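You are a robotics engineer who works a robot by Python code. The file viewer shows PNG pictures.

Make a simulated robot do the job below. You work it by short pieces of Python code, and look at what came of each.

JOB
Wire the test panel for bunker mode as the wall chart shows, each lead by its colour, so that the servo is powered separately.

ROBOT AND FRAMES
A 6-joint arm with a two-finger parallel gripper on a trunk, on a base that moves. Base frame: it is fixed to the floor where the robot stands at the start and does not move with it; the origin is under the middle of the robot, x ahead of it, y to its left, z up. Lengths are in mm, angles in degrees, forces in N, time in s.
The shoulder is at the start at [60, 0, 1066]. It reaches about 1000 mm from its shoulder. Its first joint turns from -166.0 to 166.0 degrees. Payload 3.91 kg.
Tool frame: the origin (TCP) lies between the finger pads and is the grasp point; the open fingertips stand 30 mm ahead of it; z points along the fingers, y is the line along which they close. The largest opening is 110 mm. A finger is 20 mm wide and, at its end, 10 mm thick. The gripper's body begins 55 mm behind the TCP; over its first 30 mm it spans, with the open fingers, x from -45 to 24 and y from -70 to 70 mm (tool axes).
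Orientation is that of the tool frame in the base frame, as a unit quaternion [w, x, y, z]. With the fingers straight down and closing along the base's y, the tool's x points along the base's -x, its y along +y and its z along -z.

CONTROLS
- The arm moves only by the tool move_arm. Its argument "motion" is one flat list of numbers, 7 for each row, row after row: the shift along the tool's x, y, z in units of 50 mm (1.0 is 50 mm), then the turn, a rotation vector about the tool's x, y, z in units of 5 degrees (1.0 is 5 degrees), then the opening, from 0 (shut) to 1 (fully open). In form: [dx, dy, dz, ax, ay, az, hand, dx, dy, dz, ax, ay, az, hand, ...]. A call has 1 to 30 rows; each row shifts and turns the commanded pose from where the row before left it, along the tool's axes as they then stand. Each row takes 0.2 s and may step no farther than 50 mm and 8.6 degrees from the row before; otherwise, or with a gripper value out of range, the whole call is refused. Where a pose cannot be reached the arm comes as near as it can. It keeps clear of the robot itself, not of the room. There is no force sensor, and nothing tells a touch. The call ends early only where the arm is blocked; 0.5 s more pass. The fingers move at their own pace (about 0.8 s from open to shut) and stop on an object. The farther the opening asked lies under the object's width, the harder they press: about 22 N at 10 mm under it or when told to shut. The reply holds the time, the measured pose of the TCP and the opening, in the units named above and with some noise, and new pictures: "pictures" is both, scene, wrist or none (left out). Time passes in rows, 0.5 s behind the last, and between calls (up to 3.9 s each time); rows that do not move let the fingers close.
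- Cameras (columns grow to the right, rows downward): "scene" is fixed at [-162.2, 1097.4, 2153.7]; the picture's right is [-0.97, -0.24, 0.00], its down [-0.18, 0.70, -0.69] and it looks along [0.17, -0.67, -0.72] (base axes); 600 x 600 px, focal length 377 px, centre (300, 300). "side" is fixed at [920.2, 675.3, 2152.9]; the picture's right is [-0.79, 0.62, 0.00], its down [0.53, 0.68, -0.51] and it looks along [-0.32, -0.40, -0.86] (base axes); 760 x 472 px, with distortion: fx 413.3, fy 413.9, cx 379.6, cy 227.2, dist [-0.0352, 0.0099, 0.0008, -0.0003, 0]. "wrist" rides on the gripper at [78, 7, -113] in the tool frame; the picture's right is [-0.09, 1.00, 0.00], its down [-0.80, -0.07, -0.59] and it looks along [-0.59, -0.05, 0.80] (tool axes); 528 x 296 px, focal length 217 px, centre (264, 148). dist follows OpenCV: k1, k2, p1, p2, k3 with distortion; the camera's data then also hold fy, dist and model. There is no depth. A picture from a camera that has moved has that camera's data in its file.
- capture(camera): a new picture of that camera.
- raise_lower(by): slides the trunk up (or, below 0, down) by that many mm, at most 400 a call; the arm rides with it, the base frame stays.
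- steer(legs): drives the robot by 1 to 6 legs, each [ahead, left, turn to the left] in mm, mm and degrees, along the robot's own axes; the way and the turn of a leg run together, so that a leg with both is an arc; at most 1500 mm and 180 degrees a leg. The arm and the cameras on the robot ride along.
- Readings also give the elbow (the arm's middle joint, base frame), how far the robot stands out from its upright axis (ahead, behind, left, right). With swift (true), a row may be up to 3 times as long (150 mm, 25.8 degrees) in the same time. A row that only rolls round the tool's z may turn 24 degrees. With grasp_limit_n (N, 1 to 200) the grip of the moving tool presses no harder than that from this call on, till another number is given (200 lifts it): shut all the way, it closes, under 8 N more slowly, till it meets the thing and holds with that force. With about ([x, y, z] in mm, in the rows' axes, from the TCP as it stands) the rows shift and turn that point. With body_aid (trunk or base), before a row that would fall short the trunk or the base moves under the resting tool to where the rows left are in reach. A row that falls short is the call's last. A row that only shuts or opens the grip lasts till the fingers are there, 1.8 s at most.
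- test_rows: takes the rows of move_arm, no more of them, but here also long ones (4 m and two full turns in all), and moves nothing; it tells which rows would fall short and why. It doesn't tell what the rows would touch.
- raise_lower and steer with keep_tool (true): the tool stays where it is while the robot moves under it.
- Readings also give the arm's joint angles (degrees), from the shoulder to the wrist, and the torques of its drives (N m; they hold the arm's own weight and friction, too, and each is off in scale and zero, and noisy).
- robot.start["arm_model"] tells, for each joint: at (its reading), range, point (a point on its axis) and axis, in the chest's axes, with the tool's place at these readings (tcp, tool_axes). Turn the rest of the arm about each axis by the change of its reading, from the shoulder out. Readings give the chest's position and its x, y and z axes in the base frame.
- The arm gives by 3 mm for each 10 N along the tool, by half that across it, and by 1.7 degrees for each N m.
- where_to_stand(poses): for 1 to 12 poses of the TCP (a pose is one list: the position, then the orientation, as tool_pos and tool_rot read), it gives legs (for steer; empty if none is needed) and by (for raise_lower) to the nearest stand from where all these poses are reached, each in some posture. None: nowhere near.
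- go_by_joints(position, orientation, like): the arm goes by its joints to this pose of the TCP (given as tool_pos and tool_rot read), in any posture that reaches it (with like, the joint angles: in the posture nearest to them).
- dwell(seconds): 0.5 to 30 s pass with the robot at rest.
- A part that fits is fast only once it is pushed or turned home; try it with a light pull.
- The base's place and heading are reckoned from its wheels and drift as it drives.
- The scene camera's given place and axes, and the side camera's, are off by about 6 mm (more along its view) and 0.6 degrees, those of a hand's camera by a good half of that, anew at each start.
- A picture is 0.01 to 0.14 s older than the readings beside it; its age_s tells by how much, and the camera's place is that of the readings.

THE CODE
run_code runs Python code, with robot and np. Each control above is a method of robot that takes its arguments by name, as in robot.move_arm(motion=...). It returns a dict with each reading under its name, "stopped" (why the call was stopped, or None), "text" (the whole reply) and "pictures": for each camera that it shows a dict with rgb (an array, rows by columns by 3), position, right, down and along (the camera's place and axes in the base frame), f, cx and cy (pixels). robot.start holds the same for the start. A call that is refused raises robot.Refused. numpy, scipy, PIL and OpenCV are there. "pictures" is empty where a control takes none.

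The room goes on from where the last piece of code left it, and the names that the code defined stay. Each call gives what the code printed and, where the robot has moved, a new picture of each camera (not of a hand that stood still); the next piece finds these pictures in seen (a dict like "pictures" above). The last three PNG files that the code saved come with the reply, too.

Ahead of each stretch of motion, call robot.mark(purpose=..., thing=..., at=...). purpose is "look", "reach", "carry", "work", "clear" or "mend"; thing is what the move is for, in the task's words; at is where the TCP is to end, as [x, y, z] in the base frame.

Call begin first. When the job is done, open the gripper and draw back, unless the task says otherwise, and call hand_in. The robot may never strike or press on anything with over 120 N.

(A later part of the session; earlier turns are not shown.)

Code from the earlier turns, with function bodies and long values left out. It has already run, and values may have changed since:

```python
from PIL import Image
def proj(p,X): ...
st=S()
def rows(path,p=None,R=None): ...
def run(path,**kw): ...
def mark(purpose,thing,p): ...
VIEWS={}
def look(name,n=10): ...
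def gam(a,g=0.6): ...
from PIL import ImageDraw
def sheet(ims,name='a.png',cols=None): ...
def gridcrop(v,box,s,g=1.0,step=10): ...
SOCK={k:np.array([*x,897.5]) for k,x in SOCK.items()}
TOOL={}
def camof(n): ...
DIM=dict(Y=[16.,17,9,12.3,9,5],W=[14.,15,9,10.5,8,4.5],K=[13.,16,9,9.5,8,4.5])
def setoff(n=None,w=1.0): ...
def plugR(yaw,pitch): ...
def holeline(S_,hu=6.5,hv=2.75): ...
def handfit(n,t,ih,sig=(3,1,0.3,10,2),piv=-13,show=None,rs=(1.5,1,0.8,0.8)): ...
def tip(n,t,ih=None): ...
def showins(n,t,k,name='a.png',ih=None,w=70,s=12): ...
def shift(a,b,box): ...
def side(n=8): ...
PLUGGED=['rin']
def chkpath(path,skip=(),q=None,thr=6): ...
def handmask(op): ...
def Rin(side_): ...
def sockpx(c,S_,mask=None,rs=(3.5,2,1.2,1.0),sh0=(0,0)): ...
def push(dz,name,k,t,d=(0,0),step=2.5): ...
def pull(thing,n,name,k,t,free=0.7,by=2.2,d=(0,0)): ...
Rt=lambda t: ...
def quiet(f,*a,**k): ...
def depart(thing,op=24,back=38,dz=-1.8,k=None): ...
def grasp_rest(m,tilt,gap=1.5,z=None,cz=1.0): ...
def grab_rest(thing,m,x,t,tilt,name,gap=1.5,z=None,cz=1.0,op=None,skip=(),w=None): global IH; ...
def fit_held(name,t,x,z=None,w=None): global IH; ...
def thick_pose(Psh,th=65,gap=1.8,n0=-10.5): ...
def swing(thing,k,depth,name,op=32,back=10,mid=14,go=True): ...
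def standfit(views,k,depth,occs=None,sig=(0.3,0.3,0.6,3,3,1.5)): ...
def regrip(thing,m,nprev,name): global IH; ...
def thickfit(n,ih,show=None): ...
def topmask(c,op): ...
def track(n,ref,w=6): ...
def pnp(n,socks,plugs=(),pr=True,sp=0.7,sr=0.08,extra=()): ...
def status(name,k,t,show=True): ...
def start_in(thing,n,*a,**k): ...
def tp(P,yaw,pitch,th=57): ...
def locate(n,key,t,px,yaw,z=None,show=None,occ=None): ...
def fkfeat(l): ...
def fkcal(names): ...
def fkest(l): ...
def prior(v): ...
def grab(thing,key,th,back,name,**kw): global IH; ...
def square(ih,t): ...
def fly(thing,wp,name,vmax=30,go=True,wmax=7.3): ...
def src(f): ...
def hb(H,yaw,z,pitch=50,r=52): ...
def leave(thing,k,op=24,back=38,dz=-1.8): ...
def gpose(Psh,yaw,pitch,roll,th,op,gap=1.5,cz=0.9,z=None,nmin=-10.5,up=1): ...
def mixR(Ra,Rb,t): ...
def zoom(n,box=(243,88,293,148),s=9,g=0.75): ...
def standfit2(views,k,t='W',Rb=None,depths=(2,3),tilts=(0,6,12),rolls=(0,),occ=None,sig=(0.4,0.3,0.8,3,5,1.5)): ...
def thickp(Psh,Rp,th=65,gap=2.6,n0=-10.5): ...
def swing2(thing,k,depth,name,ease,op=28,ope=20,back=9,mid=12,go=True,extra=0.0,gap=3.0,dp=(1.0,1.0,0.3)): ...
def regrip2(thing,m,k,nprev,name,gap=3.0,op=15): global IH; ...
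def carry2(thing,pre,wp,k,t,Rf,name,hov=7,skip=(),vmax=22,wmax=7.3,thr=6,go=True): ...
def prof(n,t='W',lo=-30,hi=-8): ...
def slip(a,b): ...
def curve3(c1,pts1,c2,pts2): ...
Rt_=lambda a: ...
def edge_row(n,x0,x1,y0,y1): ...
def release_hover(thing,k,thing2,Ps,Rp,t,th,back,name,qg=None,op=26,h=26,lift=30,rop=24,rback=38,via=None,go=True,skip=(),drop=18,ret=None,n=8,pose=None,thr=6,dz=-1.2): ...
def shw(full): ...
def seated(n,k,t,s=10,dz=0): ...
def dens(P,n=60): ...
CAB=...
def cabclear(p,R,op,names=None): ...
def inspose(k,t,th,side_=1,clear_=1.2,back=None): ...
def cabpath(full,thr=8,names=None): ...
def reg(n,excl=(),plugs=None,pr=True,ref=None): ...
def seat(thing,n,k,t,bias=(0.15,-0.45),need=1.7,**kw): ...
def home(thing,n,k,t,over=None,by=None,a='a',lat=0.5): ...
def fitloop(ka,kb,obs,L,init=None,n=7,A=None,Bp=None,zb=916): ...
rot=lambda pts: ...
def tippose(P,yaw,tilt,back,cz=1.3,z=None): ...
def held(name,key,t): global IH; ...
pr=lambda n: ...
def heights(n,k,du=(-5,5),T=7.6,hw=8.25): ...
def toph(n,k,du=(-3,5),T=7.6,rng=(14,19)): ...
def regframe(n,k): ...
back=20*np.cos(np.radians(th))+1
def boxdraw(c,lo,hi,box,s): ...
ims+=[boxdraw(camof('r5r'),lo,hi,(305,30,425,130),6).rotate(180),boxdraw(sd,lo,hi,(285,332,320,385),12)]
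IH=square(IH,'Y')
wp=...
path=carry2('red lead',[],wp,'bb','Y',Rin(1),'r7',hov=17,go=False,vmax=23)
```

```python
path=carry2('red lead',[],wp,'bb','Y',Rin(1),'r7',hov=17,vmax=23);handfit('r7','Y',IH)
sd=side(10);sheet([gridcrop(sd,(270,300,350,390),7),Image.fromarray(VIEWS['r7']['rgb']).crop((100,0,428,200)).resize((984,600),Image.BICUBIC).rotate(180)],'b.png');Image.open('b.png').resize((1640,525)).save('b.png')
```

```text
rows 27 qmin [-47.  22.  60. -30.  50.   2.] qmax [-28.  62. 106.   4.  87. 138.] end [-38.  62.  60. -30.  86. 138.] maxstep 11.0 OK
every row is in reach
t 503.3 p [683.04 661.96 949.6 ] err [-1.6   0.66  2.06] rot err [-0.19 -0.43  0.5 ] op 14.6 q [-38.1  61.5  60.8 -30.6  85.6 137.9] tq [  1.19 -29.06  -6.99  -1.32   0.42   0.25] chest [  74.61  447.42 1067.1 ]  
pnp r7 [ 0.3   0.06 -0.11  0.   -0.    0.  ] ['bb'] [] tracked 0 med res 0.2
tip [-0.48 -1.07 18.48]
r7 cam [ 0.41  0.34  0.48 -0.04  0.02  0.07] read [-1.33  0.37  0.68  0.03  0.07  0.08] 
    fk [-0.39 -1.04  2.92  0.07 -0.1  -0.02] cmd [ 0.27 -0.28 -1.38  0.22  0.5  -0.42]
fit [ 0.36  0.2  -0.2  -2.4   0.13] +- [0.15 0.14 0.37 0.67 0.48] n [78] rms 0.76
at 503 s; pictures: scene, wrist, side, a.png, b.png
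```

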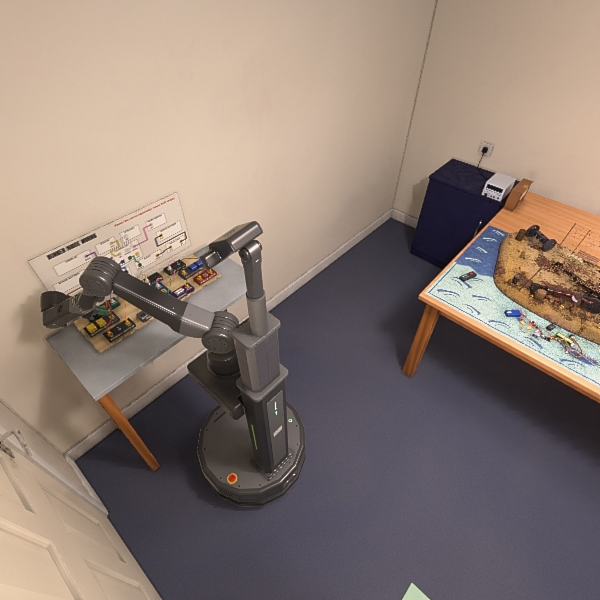

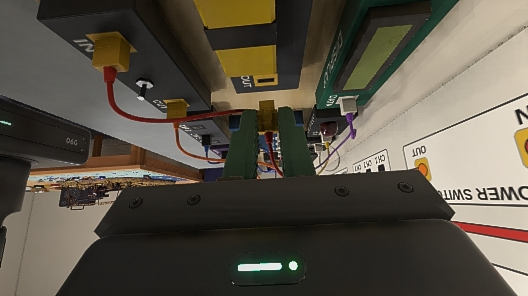

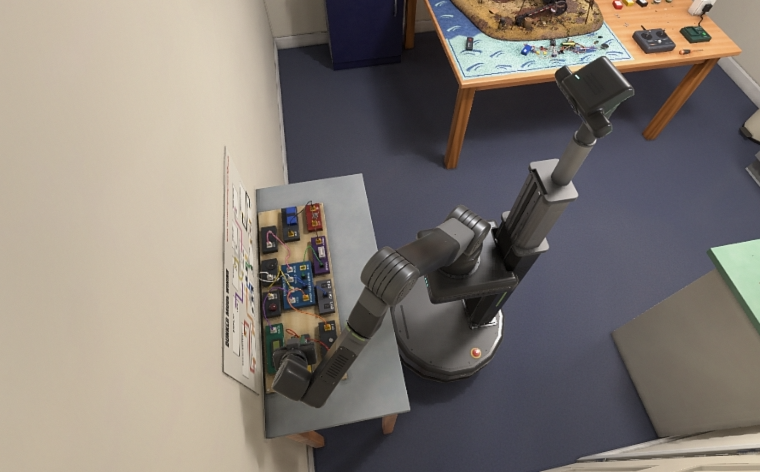

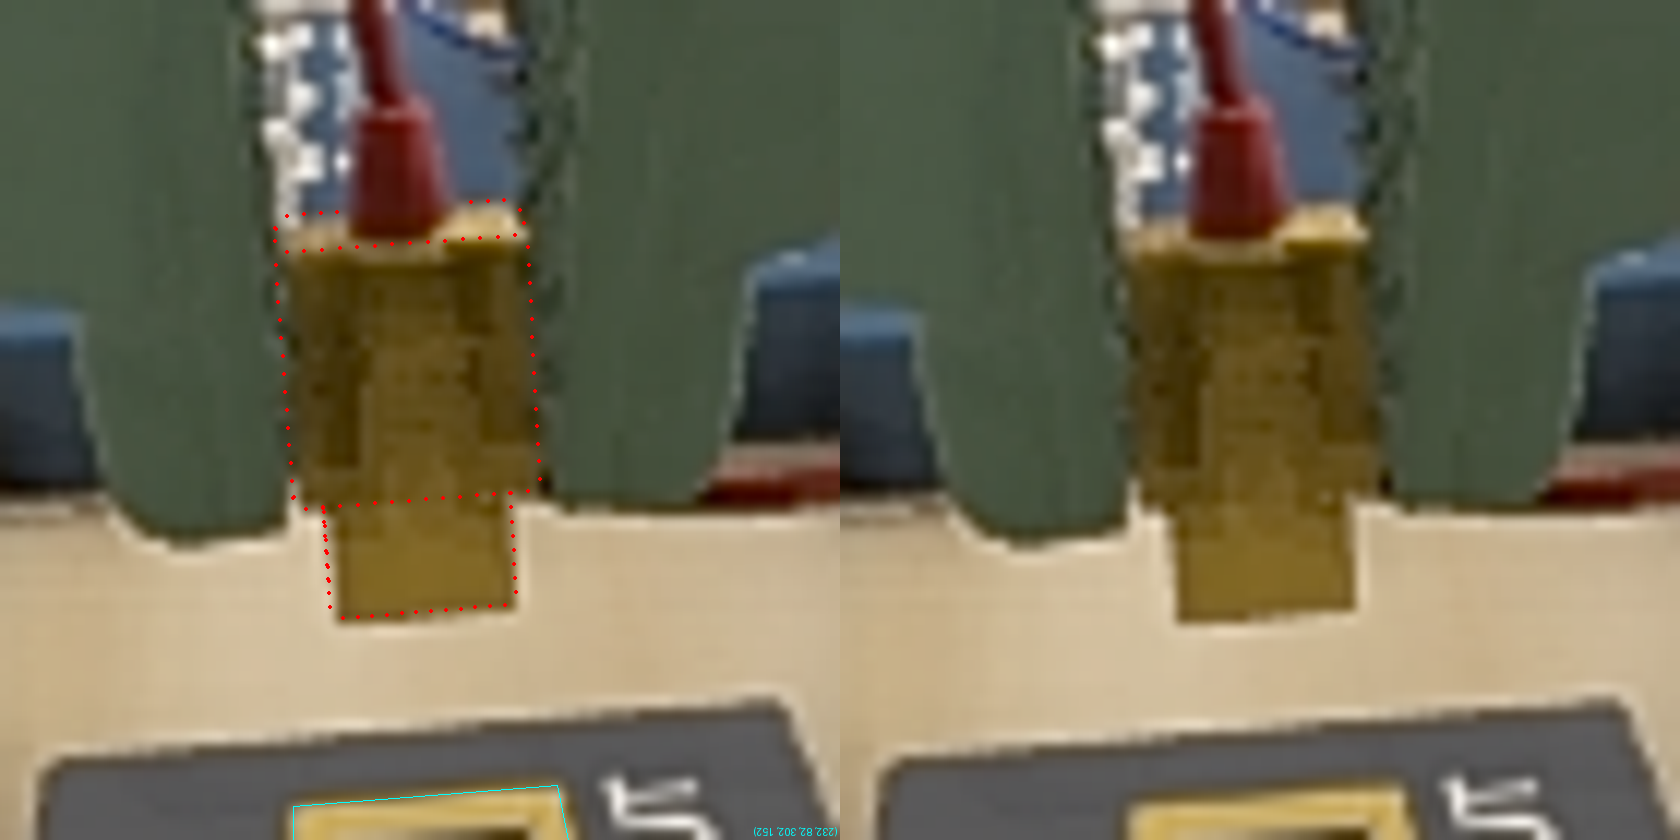

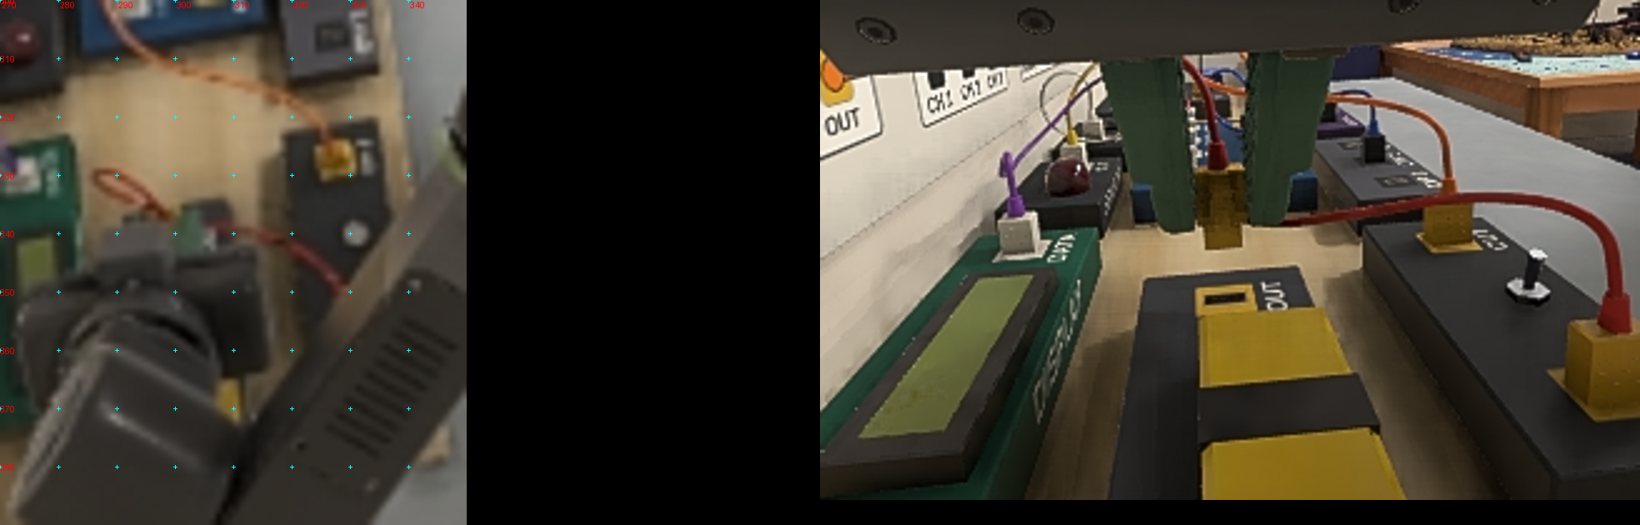

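```python
p,R=TOOL['r7'];st.free=(p-st.p)[2];tq0=st.tq.copy()
e=start_in('red lead','r7','bb','Y','r7a',(0.25,-0.65),depth=4.0);print(slip('r7','r7a'),st.free,st.tq-tq0)
```

```text
t 504.5 p [685.54 662.37 931.2 ] err [0.17 0.65 6.14] rot err [-0.47 -0.47  0.31] op 14.6 q [-38.1  63.5  60.5 -30.9  84.4 138.8] tq [  0.17 -24.06  -6.25  -0.25  -0.76   0.23] chest [  73.86  447.13 1067.3 ]  
pnp r7a [0. 0. 0. 0. 0. 0.] [] [] tracked 1 med res 0.0
tip [ 0.93 -0.85 -0.74] lag [0.41 0.27 4.52]
(0.0, np.float64(0.96), np.float64(0.96)) 1.380305001631541 [-1.02  5.    0.74  1.07 -1.18 -0.02]
at 505 s; pictures: scene, wrist, side, a.png
```

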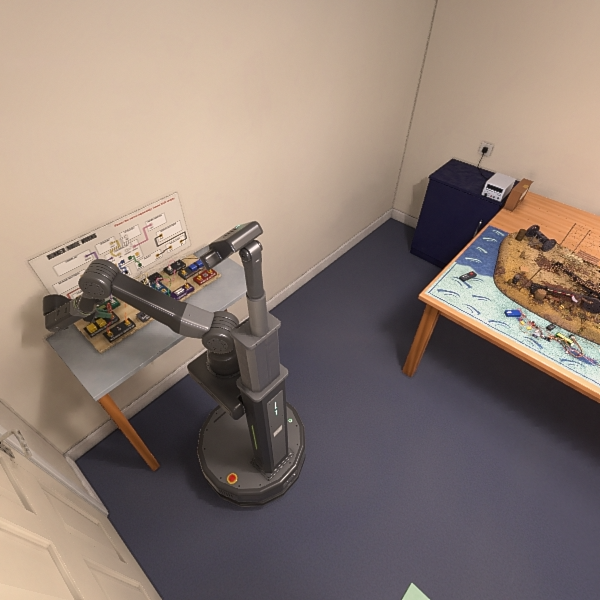

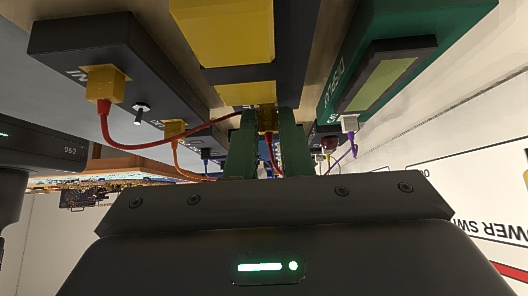

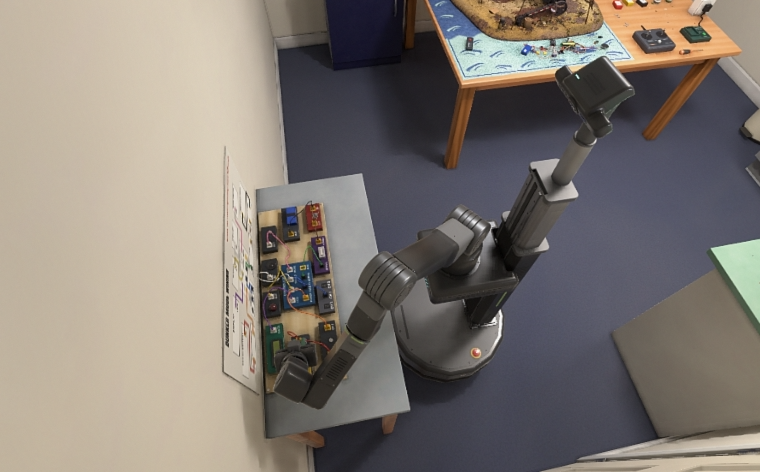

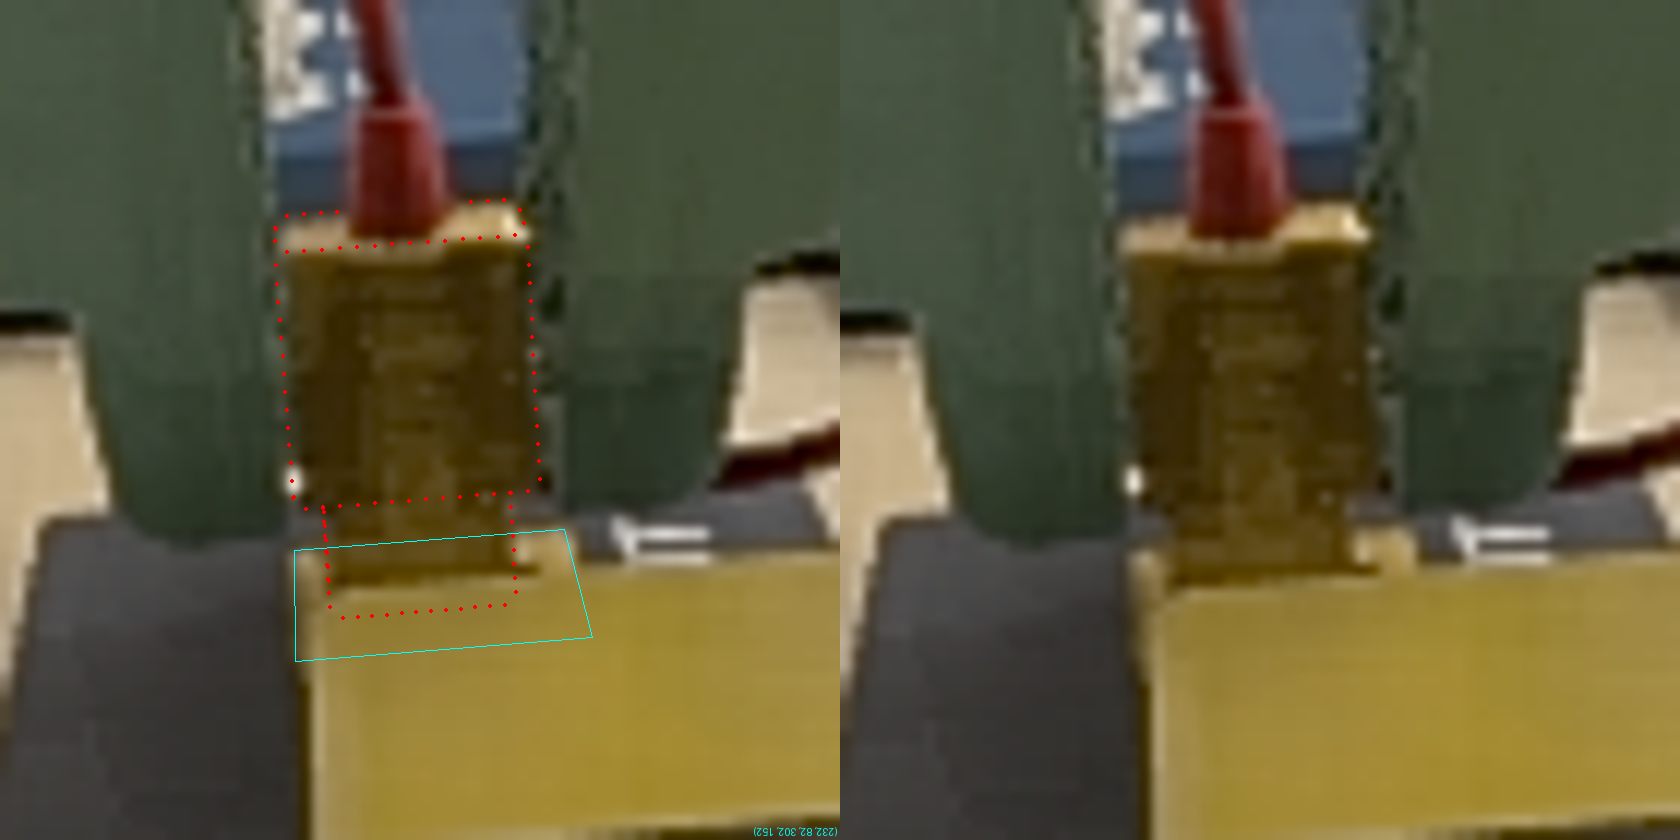

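```python
def sockdraw(n,k,s=10,w=56):
    c=camof(n);uv=proj(c,holeline(SOCK[k],9.3,8.25));ct=uv[:4].mean(0).astype(int);box=(ct[0]-w//2,ct[1]-w//2,ct[0]+w//2,ct[1]+w//2)
    im=Image.fromarray(gam(c['rgb'],0.7)).crop(box).resize((w*s,w*s),Image.BICUBIC);d=ImageDraw.Draw(im);d.line([tuple(q) for q in (uv-box[:2])*s],fill='cyan');return im.rotate(180)
for n in ('r7','r7a'):
    c=camof(n);m=handmask(14.6)
    for k in ('swin','swout','disp','bb'):print(n,k,sockpx(c,SOCK[k],m,rs=(2,1.2,1.0)))
sheet([sockdraw(n,k) for n in('r7','r7a') for k in('swin','swout','disp')],cols=3)
```

```text
r7 swin (array([112.84,  43.62]), array([0.83, 0.27]), 0.5209575588289953, 0.15835669085870174, 4, np.float32(48.50345))
r7 swout (array([176.93, 103.44]), array([ 0.21, -0.31]), 0.36012080595754725, 0.20113307919585413, 4, np.float32(70.956825))
r7 disp (array([346.52, 100.12]), array([-0.6 ,  0.23]), 0.3440772927858397, 0.2000883336913109, 4, np.float32(151.23122))
r7 bb (array([265.95,  80.41]), array([-0.07,  0.02]), 0.23653178962731672, 0.06778729475585592, 4, np.float32(118.775406))
r7a swin (array([107.16,  74.03]), array([1.02, 0.29]), 0.465076706889944, 0.22283470016410403, 4, np.float32(51.49204))
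r7a swout (array([174.82, 122.69]), array([ 0.2 , -0.29]), 0.31448680556112885, 0.10018990164129729, 4, np.float32(81.2925))
r7a disp (array([348.1 , 117.49]), array([-0.34, -0.15]), 0.35466887868171754, -0.04686220620450238, 4, np.float32(161.516))
r7a bb None
at 505 s; pictures: a.png
```

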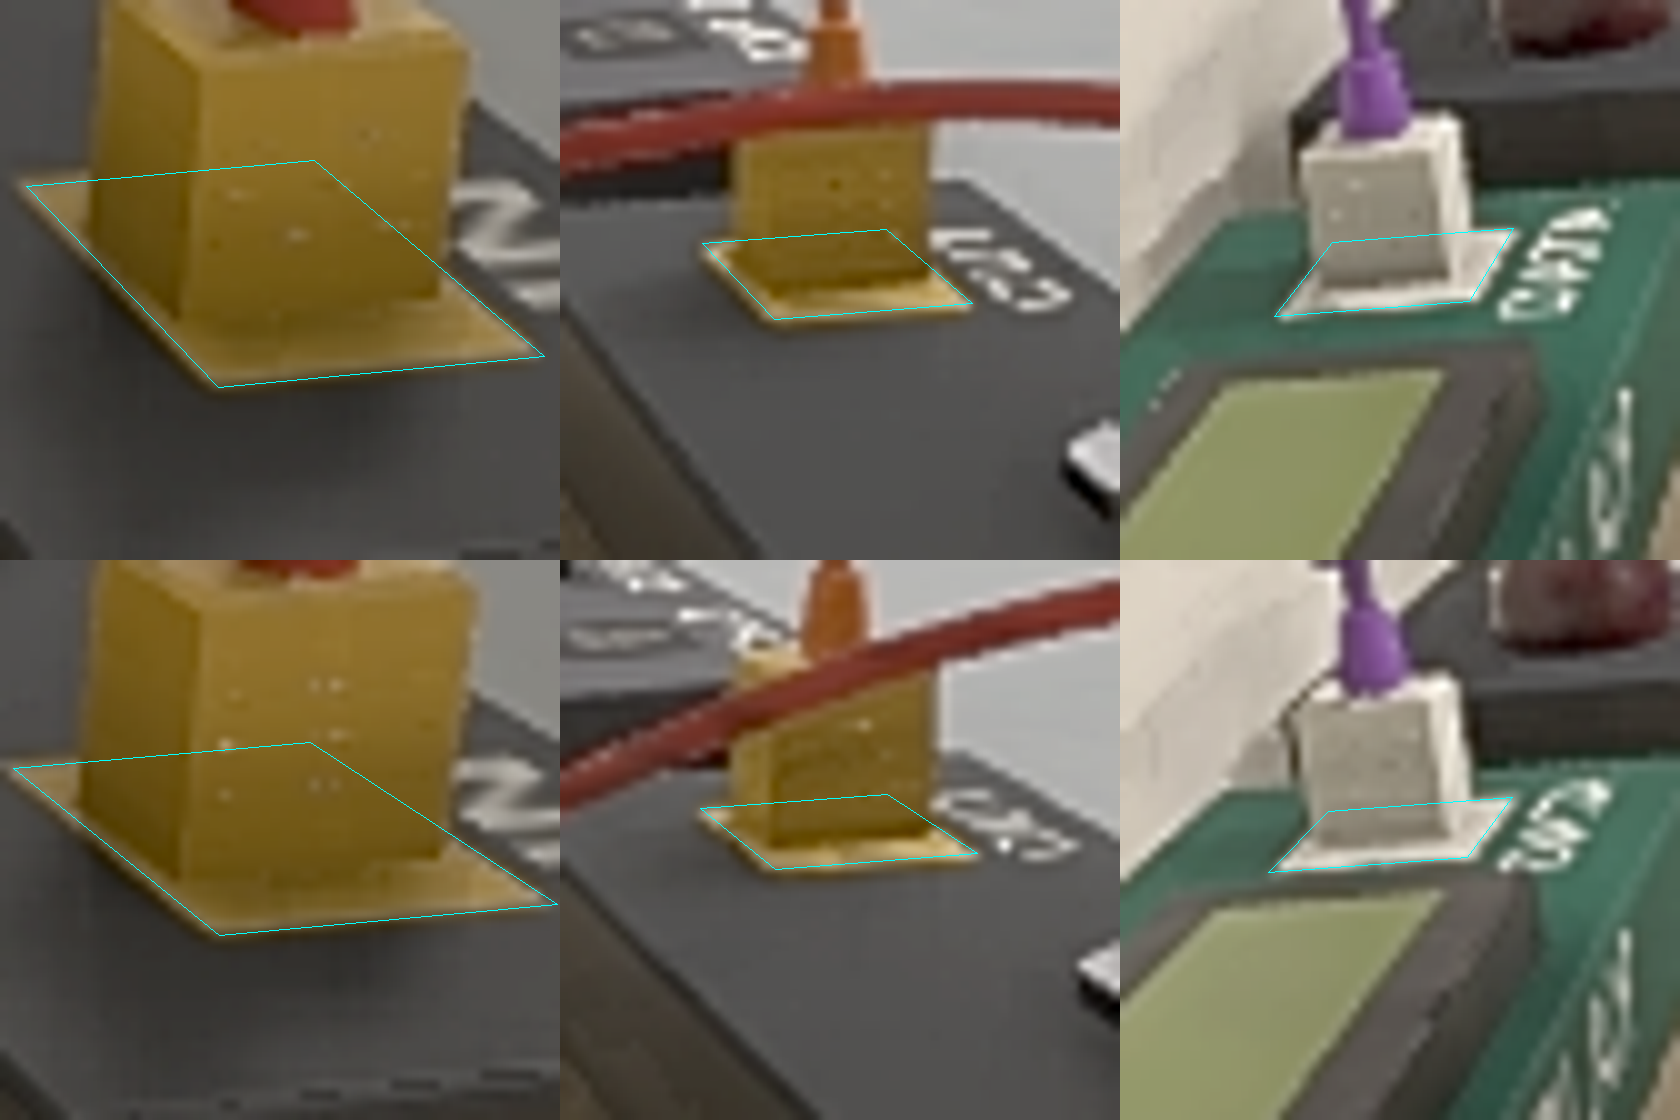

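```python
EXTRA=['swin','swout','disp'];reg('r7');reg('r7a');print(tip('r7','Y')-SOCK['bb'],tip('r7a','Y')-SOCK['bb'])
st.ref=None;e=push(0.3,'r7d','bb','Y',d=(-0.9,-0.3));print(slip('r7','r7d'),st.tq-tq0)
```

```text
pnp r7 [0.4  0.73 0.22 0.   0.01 0.02] ['swin', 'swout', 'disp', 'bb'] [] tracked 0 med res 0.27
pnp r7a [ 0.02  0.6   0.29 -0.01 -0.    0.02] ['swin', 'swout', 'disp', 'ch1'] [] tracked 0 med res 0.39
[-0.38 -0.39 18.81] [ 0.97 -0.26 -0.44]
t 505.0 p [685.01 662.09 928.1 ] err [0.54 0.67 3.34] rot err [-0.45 -0.44  0.4 ] op 14.6 q [-38.1  63.5  60.8 -30.8  84.2 138.9] tq [  0.61 -26.49  -5.86  -0.42  -0.17   0.29] chest [  74.12  447.27 1067.1 ]  
pnp r7d [ 0.7   1.    0.34 -0.01 -0.02  0.03] ['swin', 'swout', 'disp', 'ch1'] [] tracked 0 med res 0.49
tip [ 0.41 -0.11 -2.4 ] lag [0.83 1.32 3.16]
(0.0, np.float64(0.96), np.float64(0.96)) [-0.58  2.57  1.13  0.9  -0.59  0.04]
at 505 s; pictures: scene, wrist, side, a.png
```

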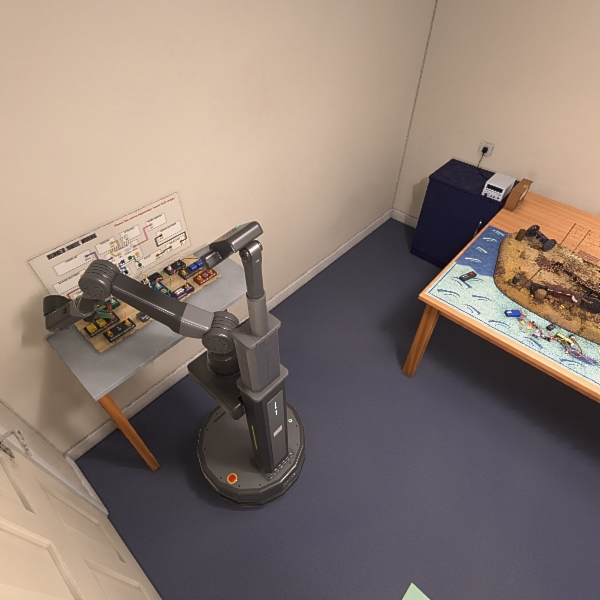

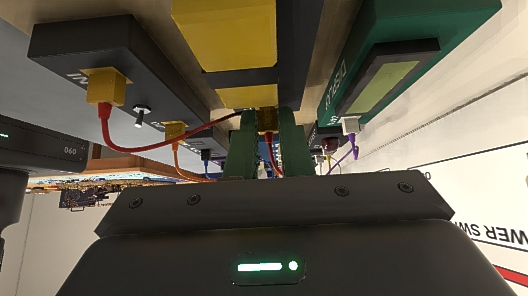

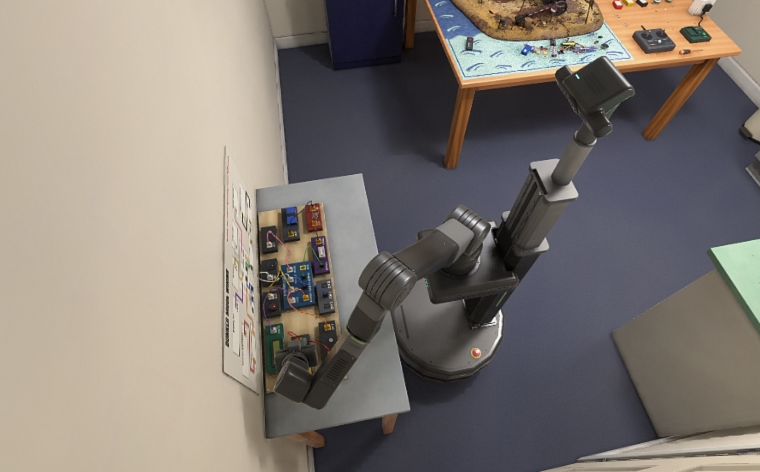

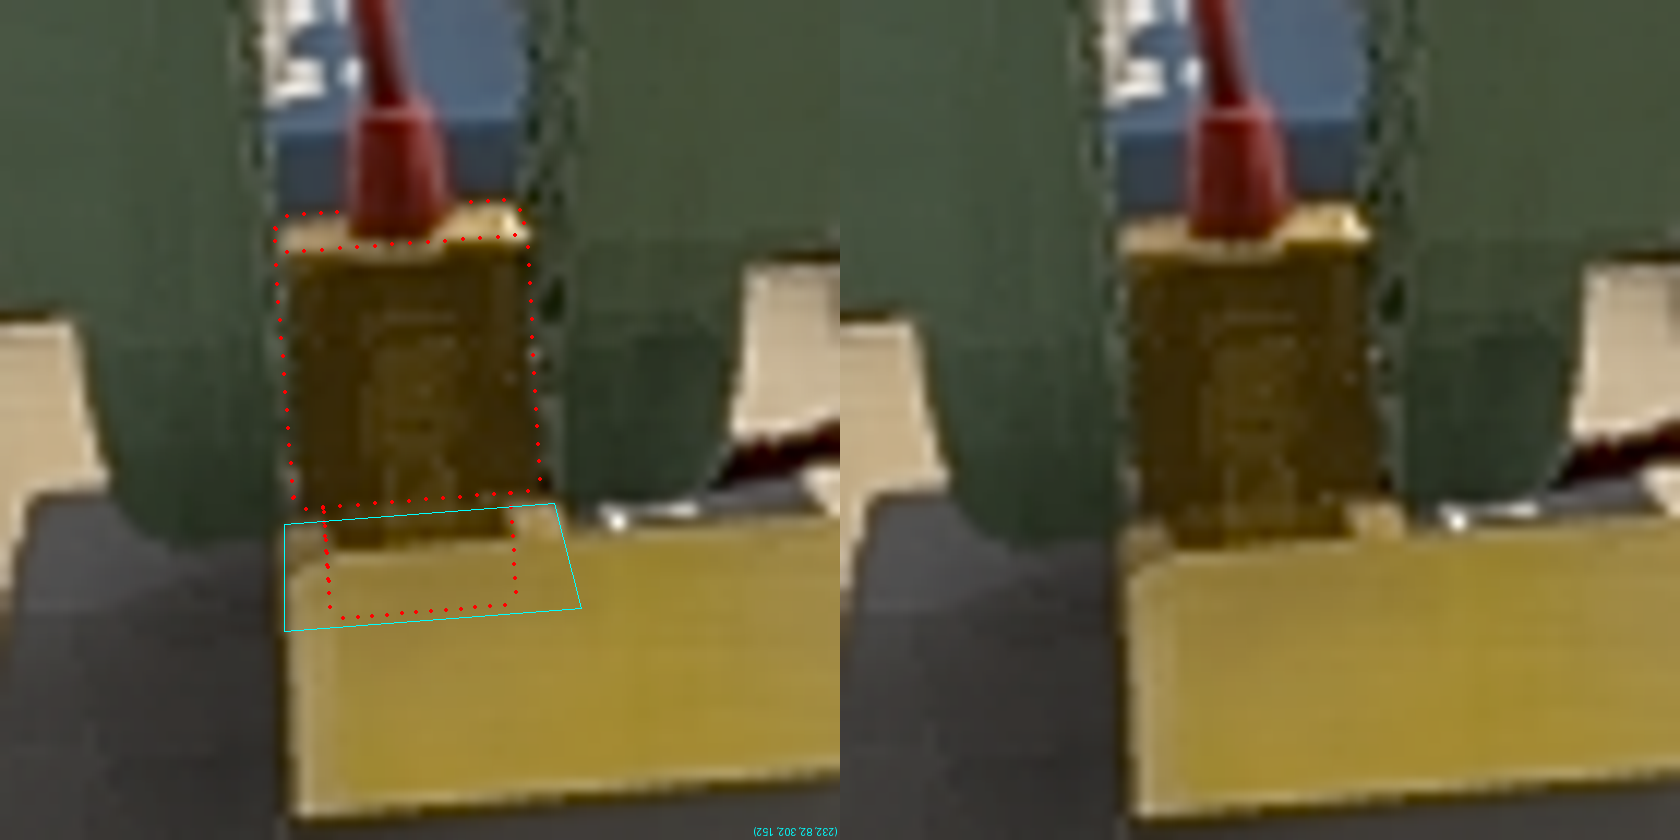

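```python
p,R=TOOL['r7'];st.free=(p-st.p)[2] if 0 else (TOOL['r7'][0]-VIEWS['r7']['log']['p'])[2]
k='bb';t='Y';L=DIM[t][4];e=tip('r7d',t)-SOCK[k];p,R=TOOL['r7d'];lag=(p-st.p)[2]-st.free;print(st.free,lag)
e=push(L+e[2]+8.0-lag,'r7b',k,t,d=(0,-0.3));print(slip('r7d','r7b'),st.tq-tq0)
```

```text
1.7135775565884614 1.4416945054971393
t 506.4 p [684.82 662.45 921.8 ] err [0.35 1.32 9.83] rot err [-1.12 -0.63  0.33] op 14.7 q [-38.3  64.3  60.6 -31.3  83.9 139.5] tq [  0.31 -18.77  -3.54   1.65  -1.52   0.3 ] chest [  73.74  446.5  1067.3 ]  
pnp r7b [-0.08  0.48  0.17  0.01  0.03  0.01] ['swin', 'swout', 'disp', 'ch1'] [] tracked 0 med res 0.51
tip [ 0.29  0.17 -8.45] lag [0.53 2.22 9.69]
(0.0, np.float64(0.93), np.float64(0.93)) [-0.88 10.29  3.45  2.97 -1.94  0.05]
at 506 s; pictures: scene, wrist, side, a.png
```

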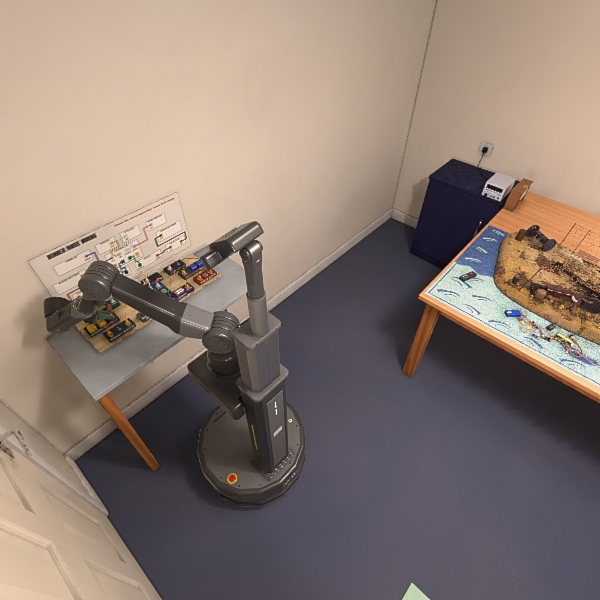

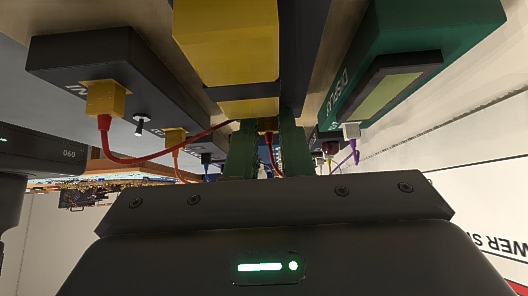

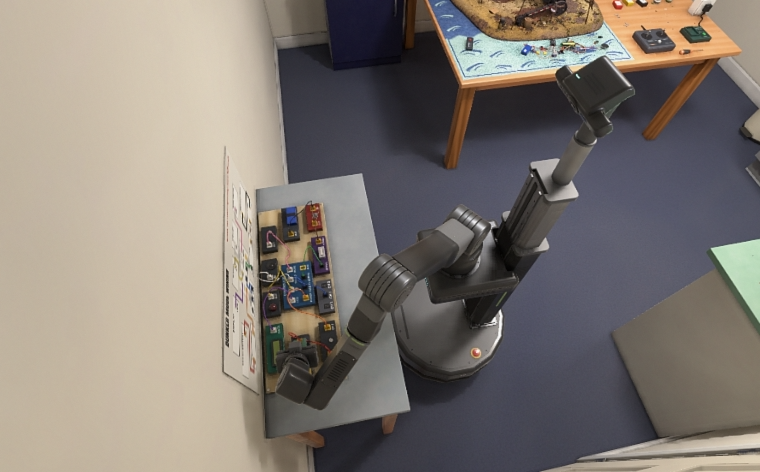

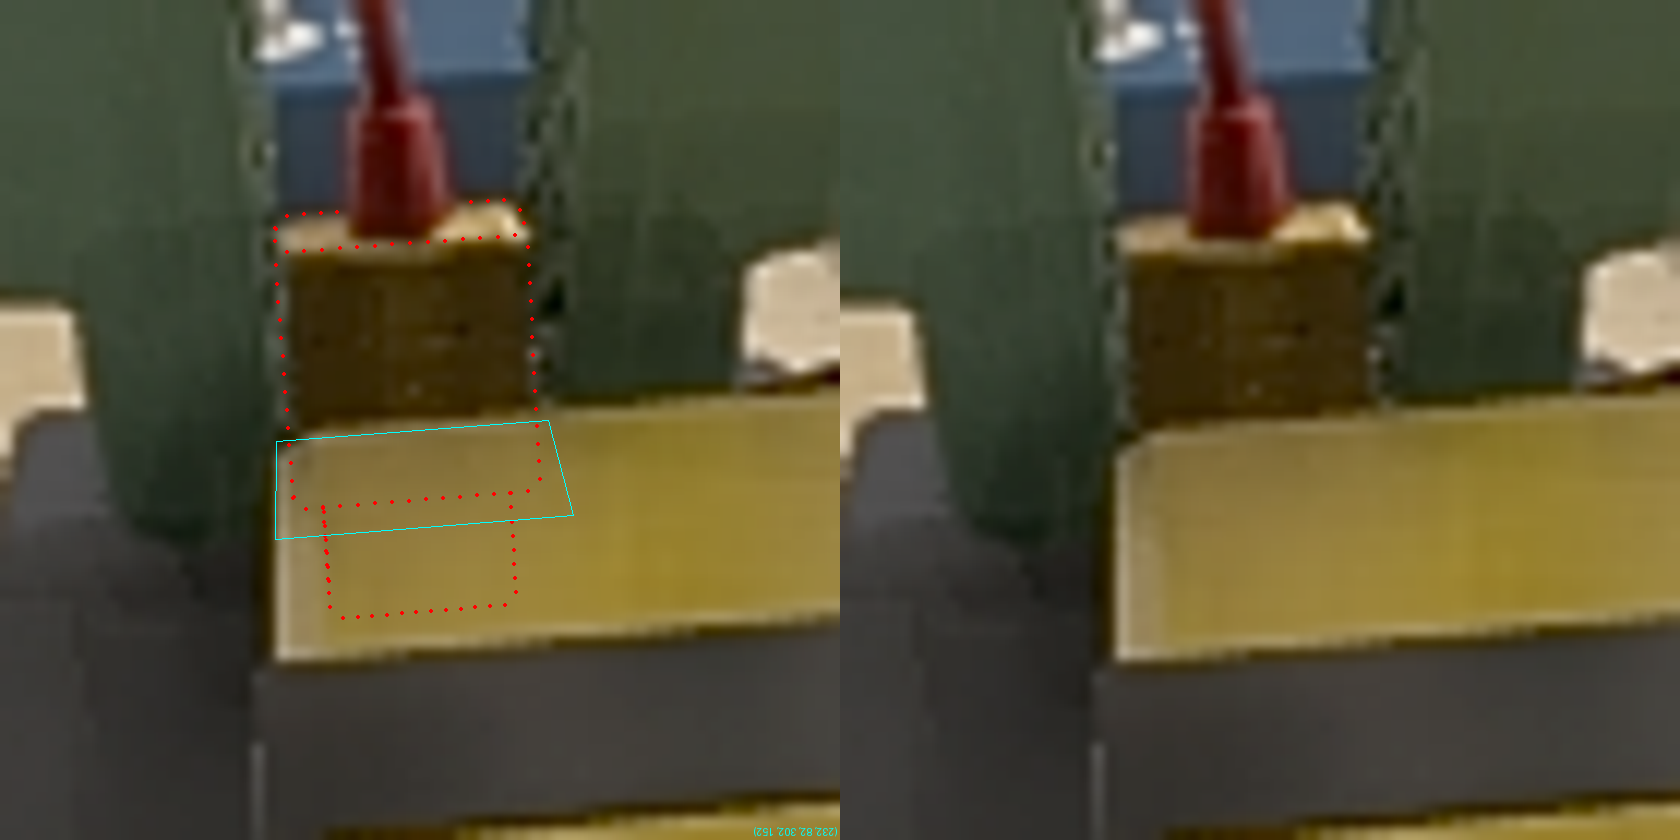

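```python
e2=pull('red lead','r7b','r7c','bb','Y',free=st.free,by=1.8,d=(0,0.5));showins('r7c','Y','bb');print(slip('r7b','r7c'),st.tq-tq0,shift('r7b','r7c',(284,100,312,126)))
```

```text
t 506.9 p [685.01 662.09 922.1 ] err [0.54 0.47 0.35] rot err [-0.36 -0.5   0.42] op 14.6 q [-38.2  63.8  61.  -30.8  83.5 139.2] tq [  1.57 -30.66  -6.57  -1.42   0.84   0.21] chest [  75.76  446.33 1066.5 ]  
pnp r7c [ 0.4   1.17 -0.29 -0.02  0.01  0.02] ['swin', 'swout', 'disp', 'ch1'] [] tracked 0 med res 0.57
tip [ 0.27  0.65 -8.68] lag [ 0.62  1.76 -0.03]
panel (array([-0.12, -0.75]), 1.0) plug (array([0.  , 0.12]), 0.96)
(0.0, np.float64(0.84), np.float64(0.84)) [ 0.38 -1.6   0.42 -0.1   0.42 -0.04] (array([0.12, 0.38]), 0.99)
at 507 s; pictures: scene, wrist, side, a.png
```

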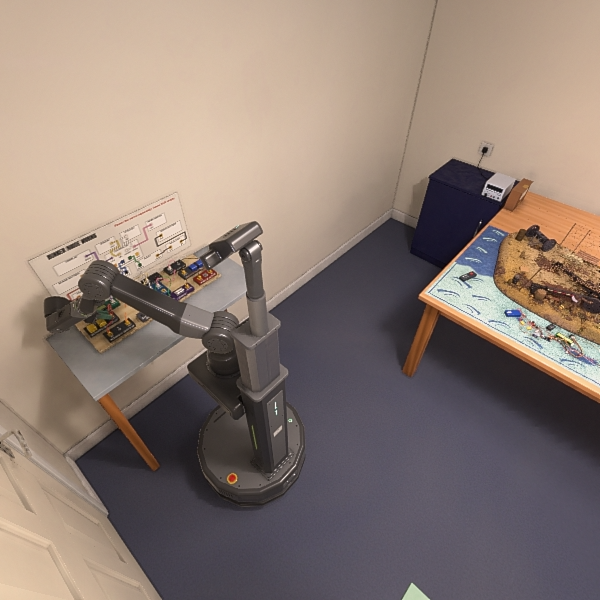

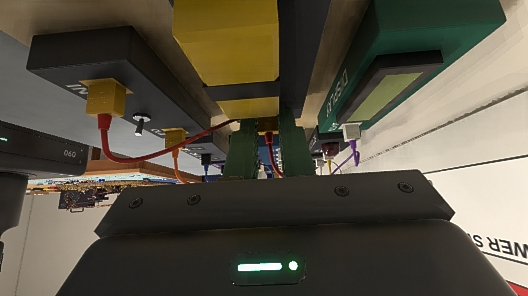

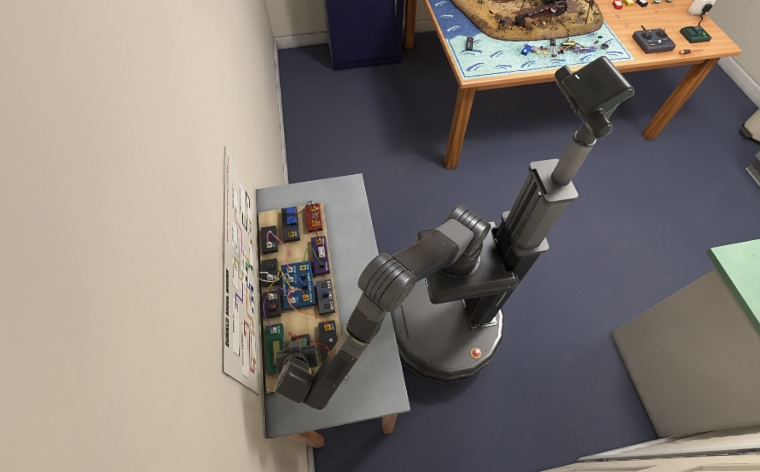

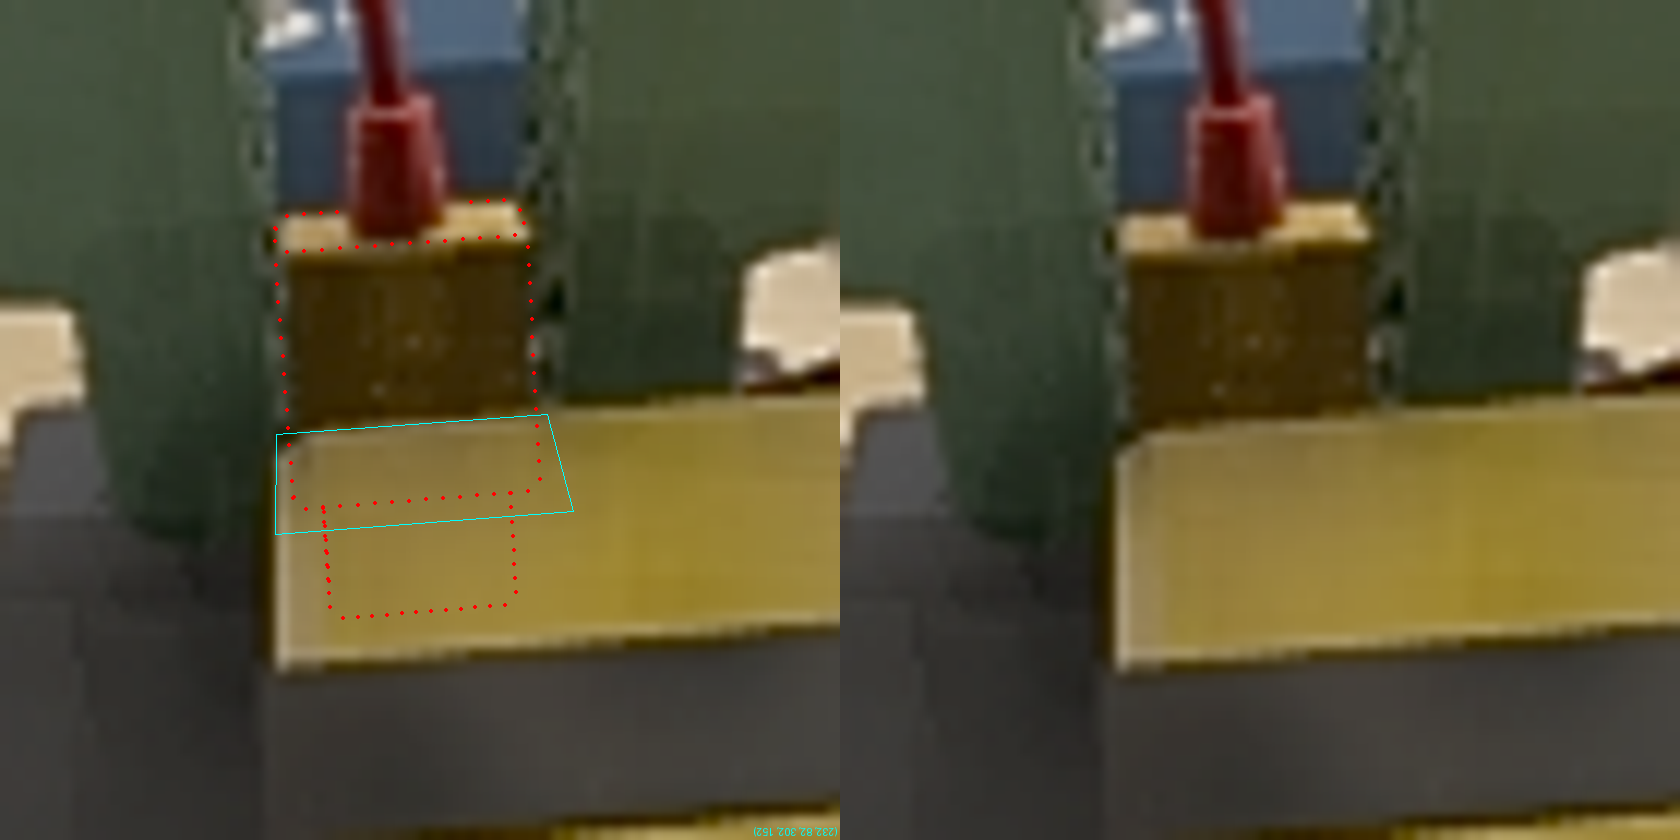

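```python
PLUGGED.append('bb');p0=st.p+[0,0,-1.2];z=st.R[:,2]
ret=[(p0,st.R,0.0),(p0,st.R,24/110),(p0-20*z+[0,0,3],st.R,24/110),(p0-42*z+[0,0,14],st.R,26/110)]
chkpath(ret,skip=['bb']);mark('clear','red lead',ret[-1][0]);run(ret);look('r8',16);EXTRA=['swin','swout','disp','bb'];reg('r8');print(toph('r8','bb'))
sheet([seated('r8','bb','Y'),seated('r8','swin','Y',s=7),seated('r8','swout','Y')]);Image.fromarray(gam(VIEWS['r8']['rgb'],0.8)).resize((1584,888),Image.BICUBIC).rotate(180).save('b.png')
```

```text
rows 4 qmin [-40.  63.  55. -30.  84. 137.] qmax [-38.  64.  60. -29.  90. 139.] end [-40.  63.  55. -29.  90. 137.] maxstep 4.0 OK
  near (0, [(0.4, 'fing', 'bb'), (2.2, 'fing', 'bbc')])
  near (1, [(0.4, 'fing', 'bb'), (2.2, 'fing', 'bbc')])
  near (2, [(3.6, 'fing', 'bbc')])
t 508.8 p [684.82 689.38 968.2 ] err [-0.49  0.84  1.42] rot err [-0.22 -0.42  0.06] op 28.9 q [-40.   61.9  56.  -29.3  90.3 137.3] tq [  1.2  -28.97  -8.15  -1.22   0.47   0.32] chest [  75.57  446.46 1066.9 ]  
pnp r8 [ 0.22  0.81 -0.09  0.03  0.02  0.04] ['swin', 'swout', 'disp'] [] tracked 0 med res 0.84
(np.float64(15.75), np.float64(14.91))
at 509 s; pictures: scene, wrist, side, a.png, b.png
```

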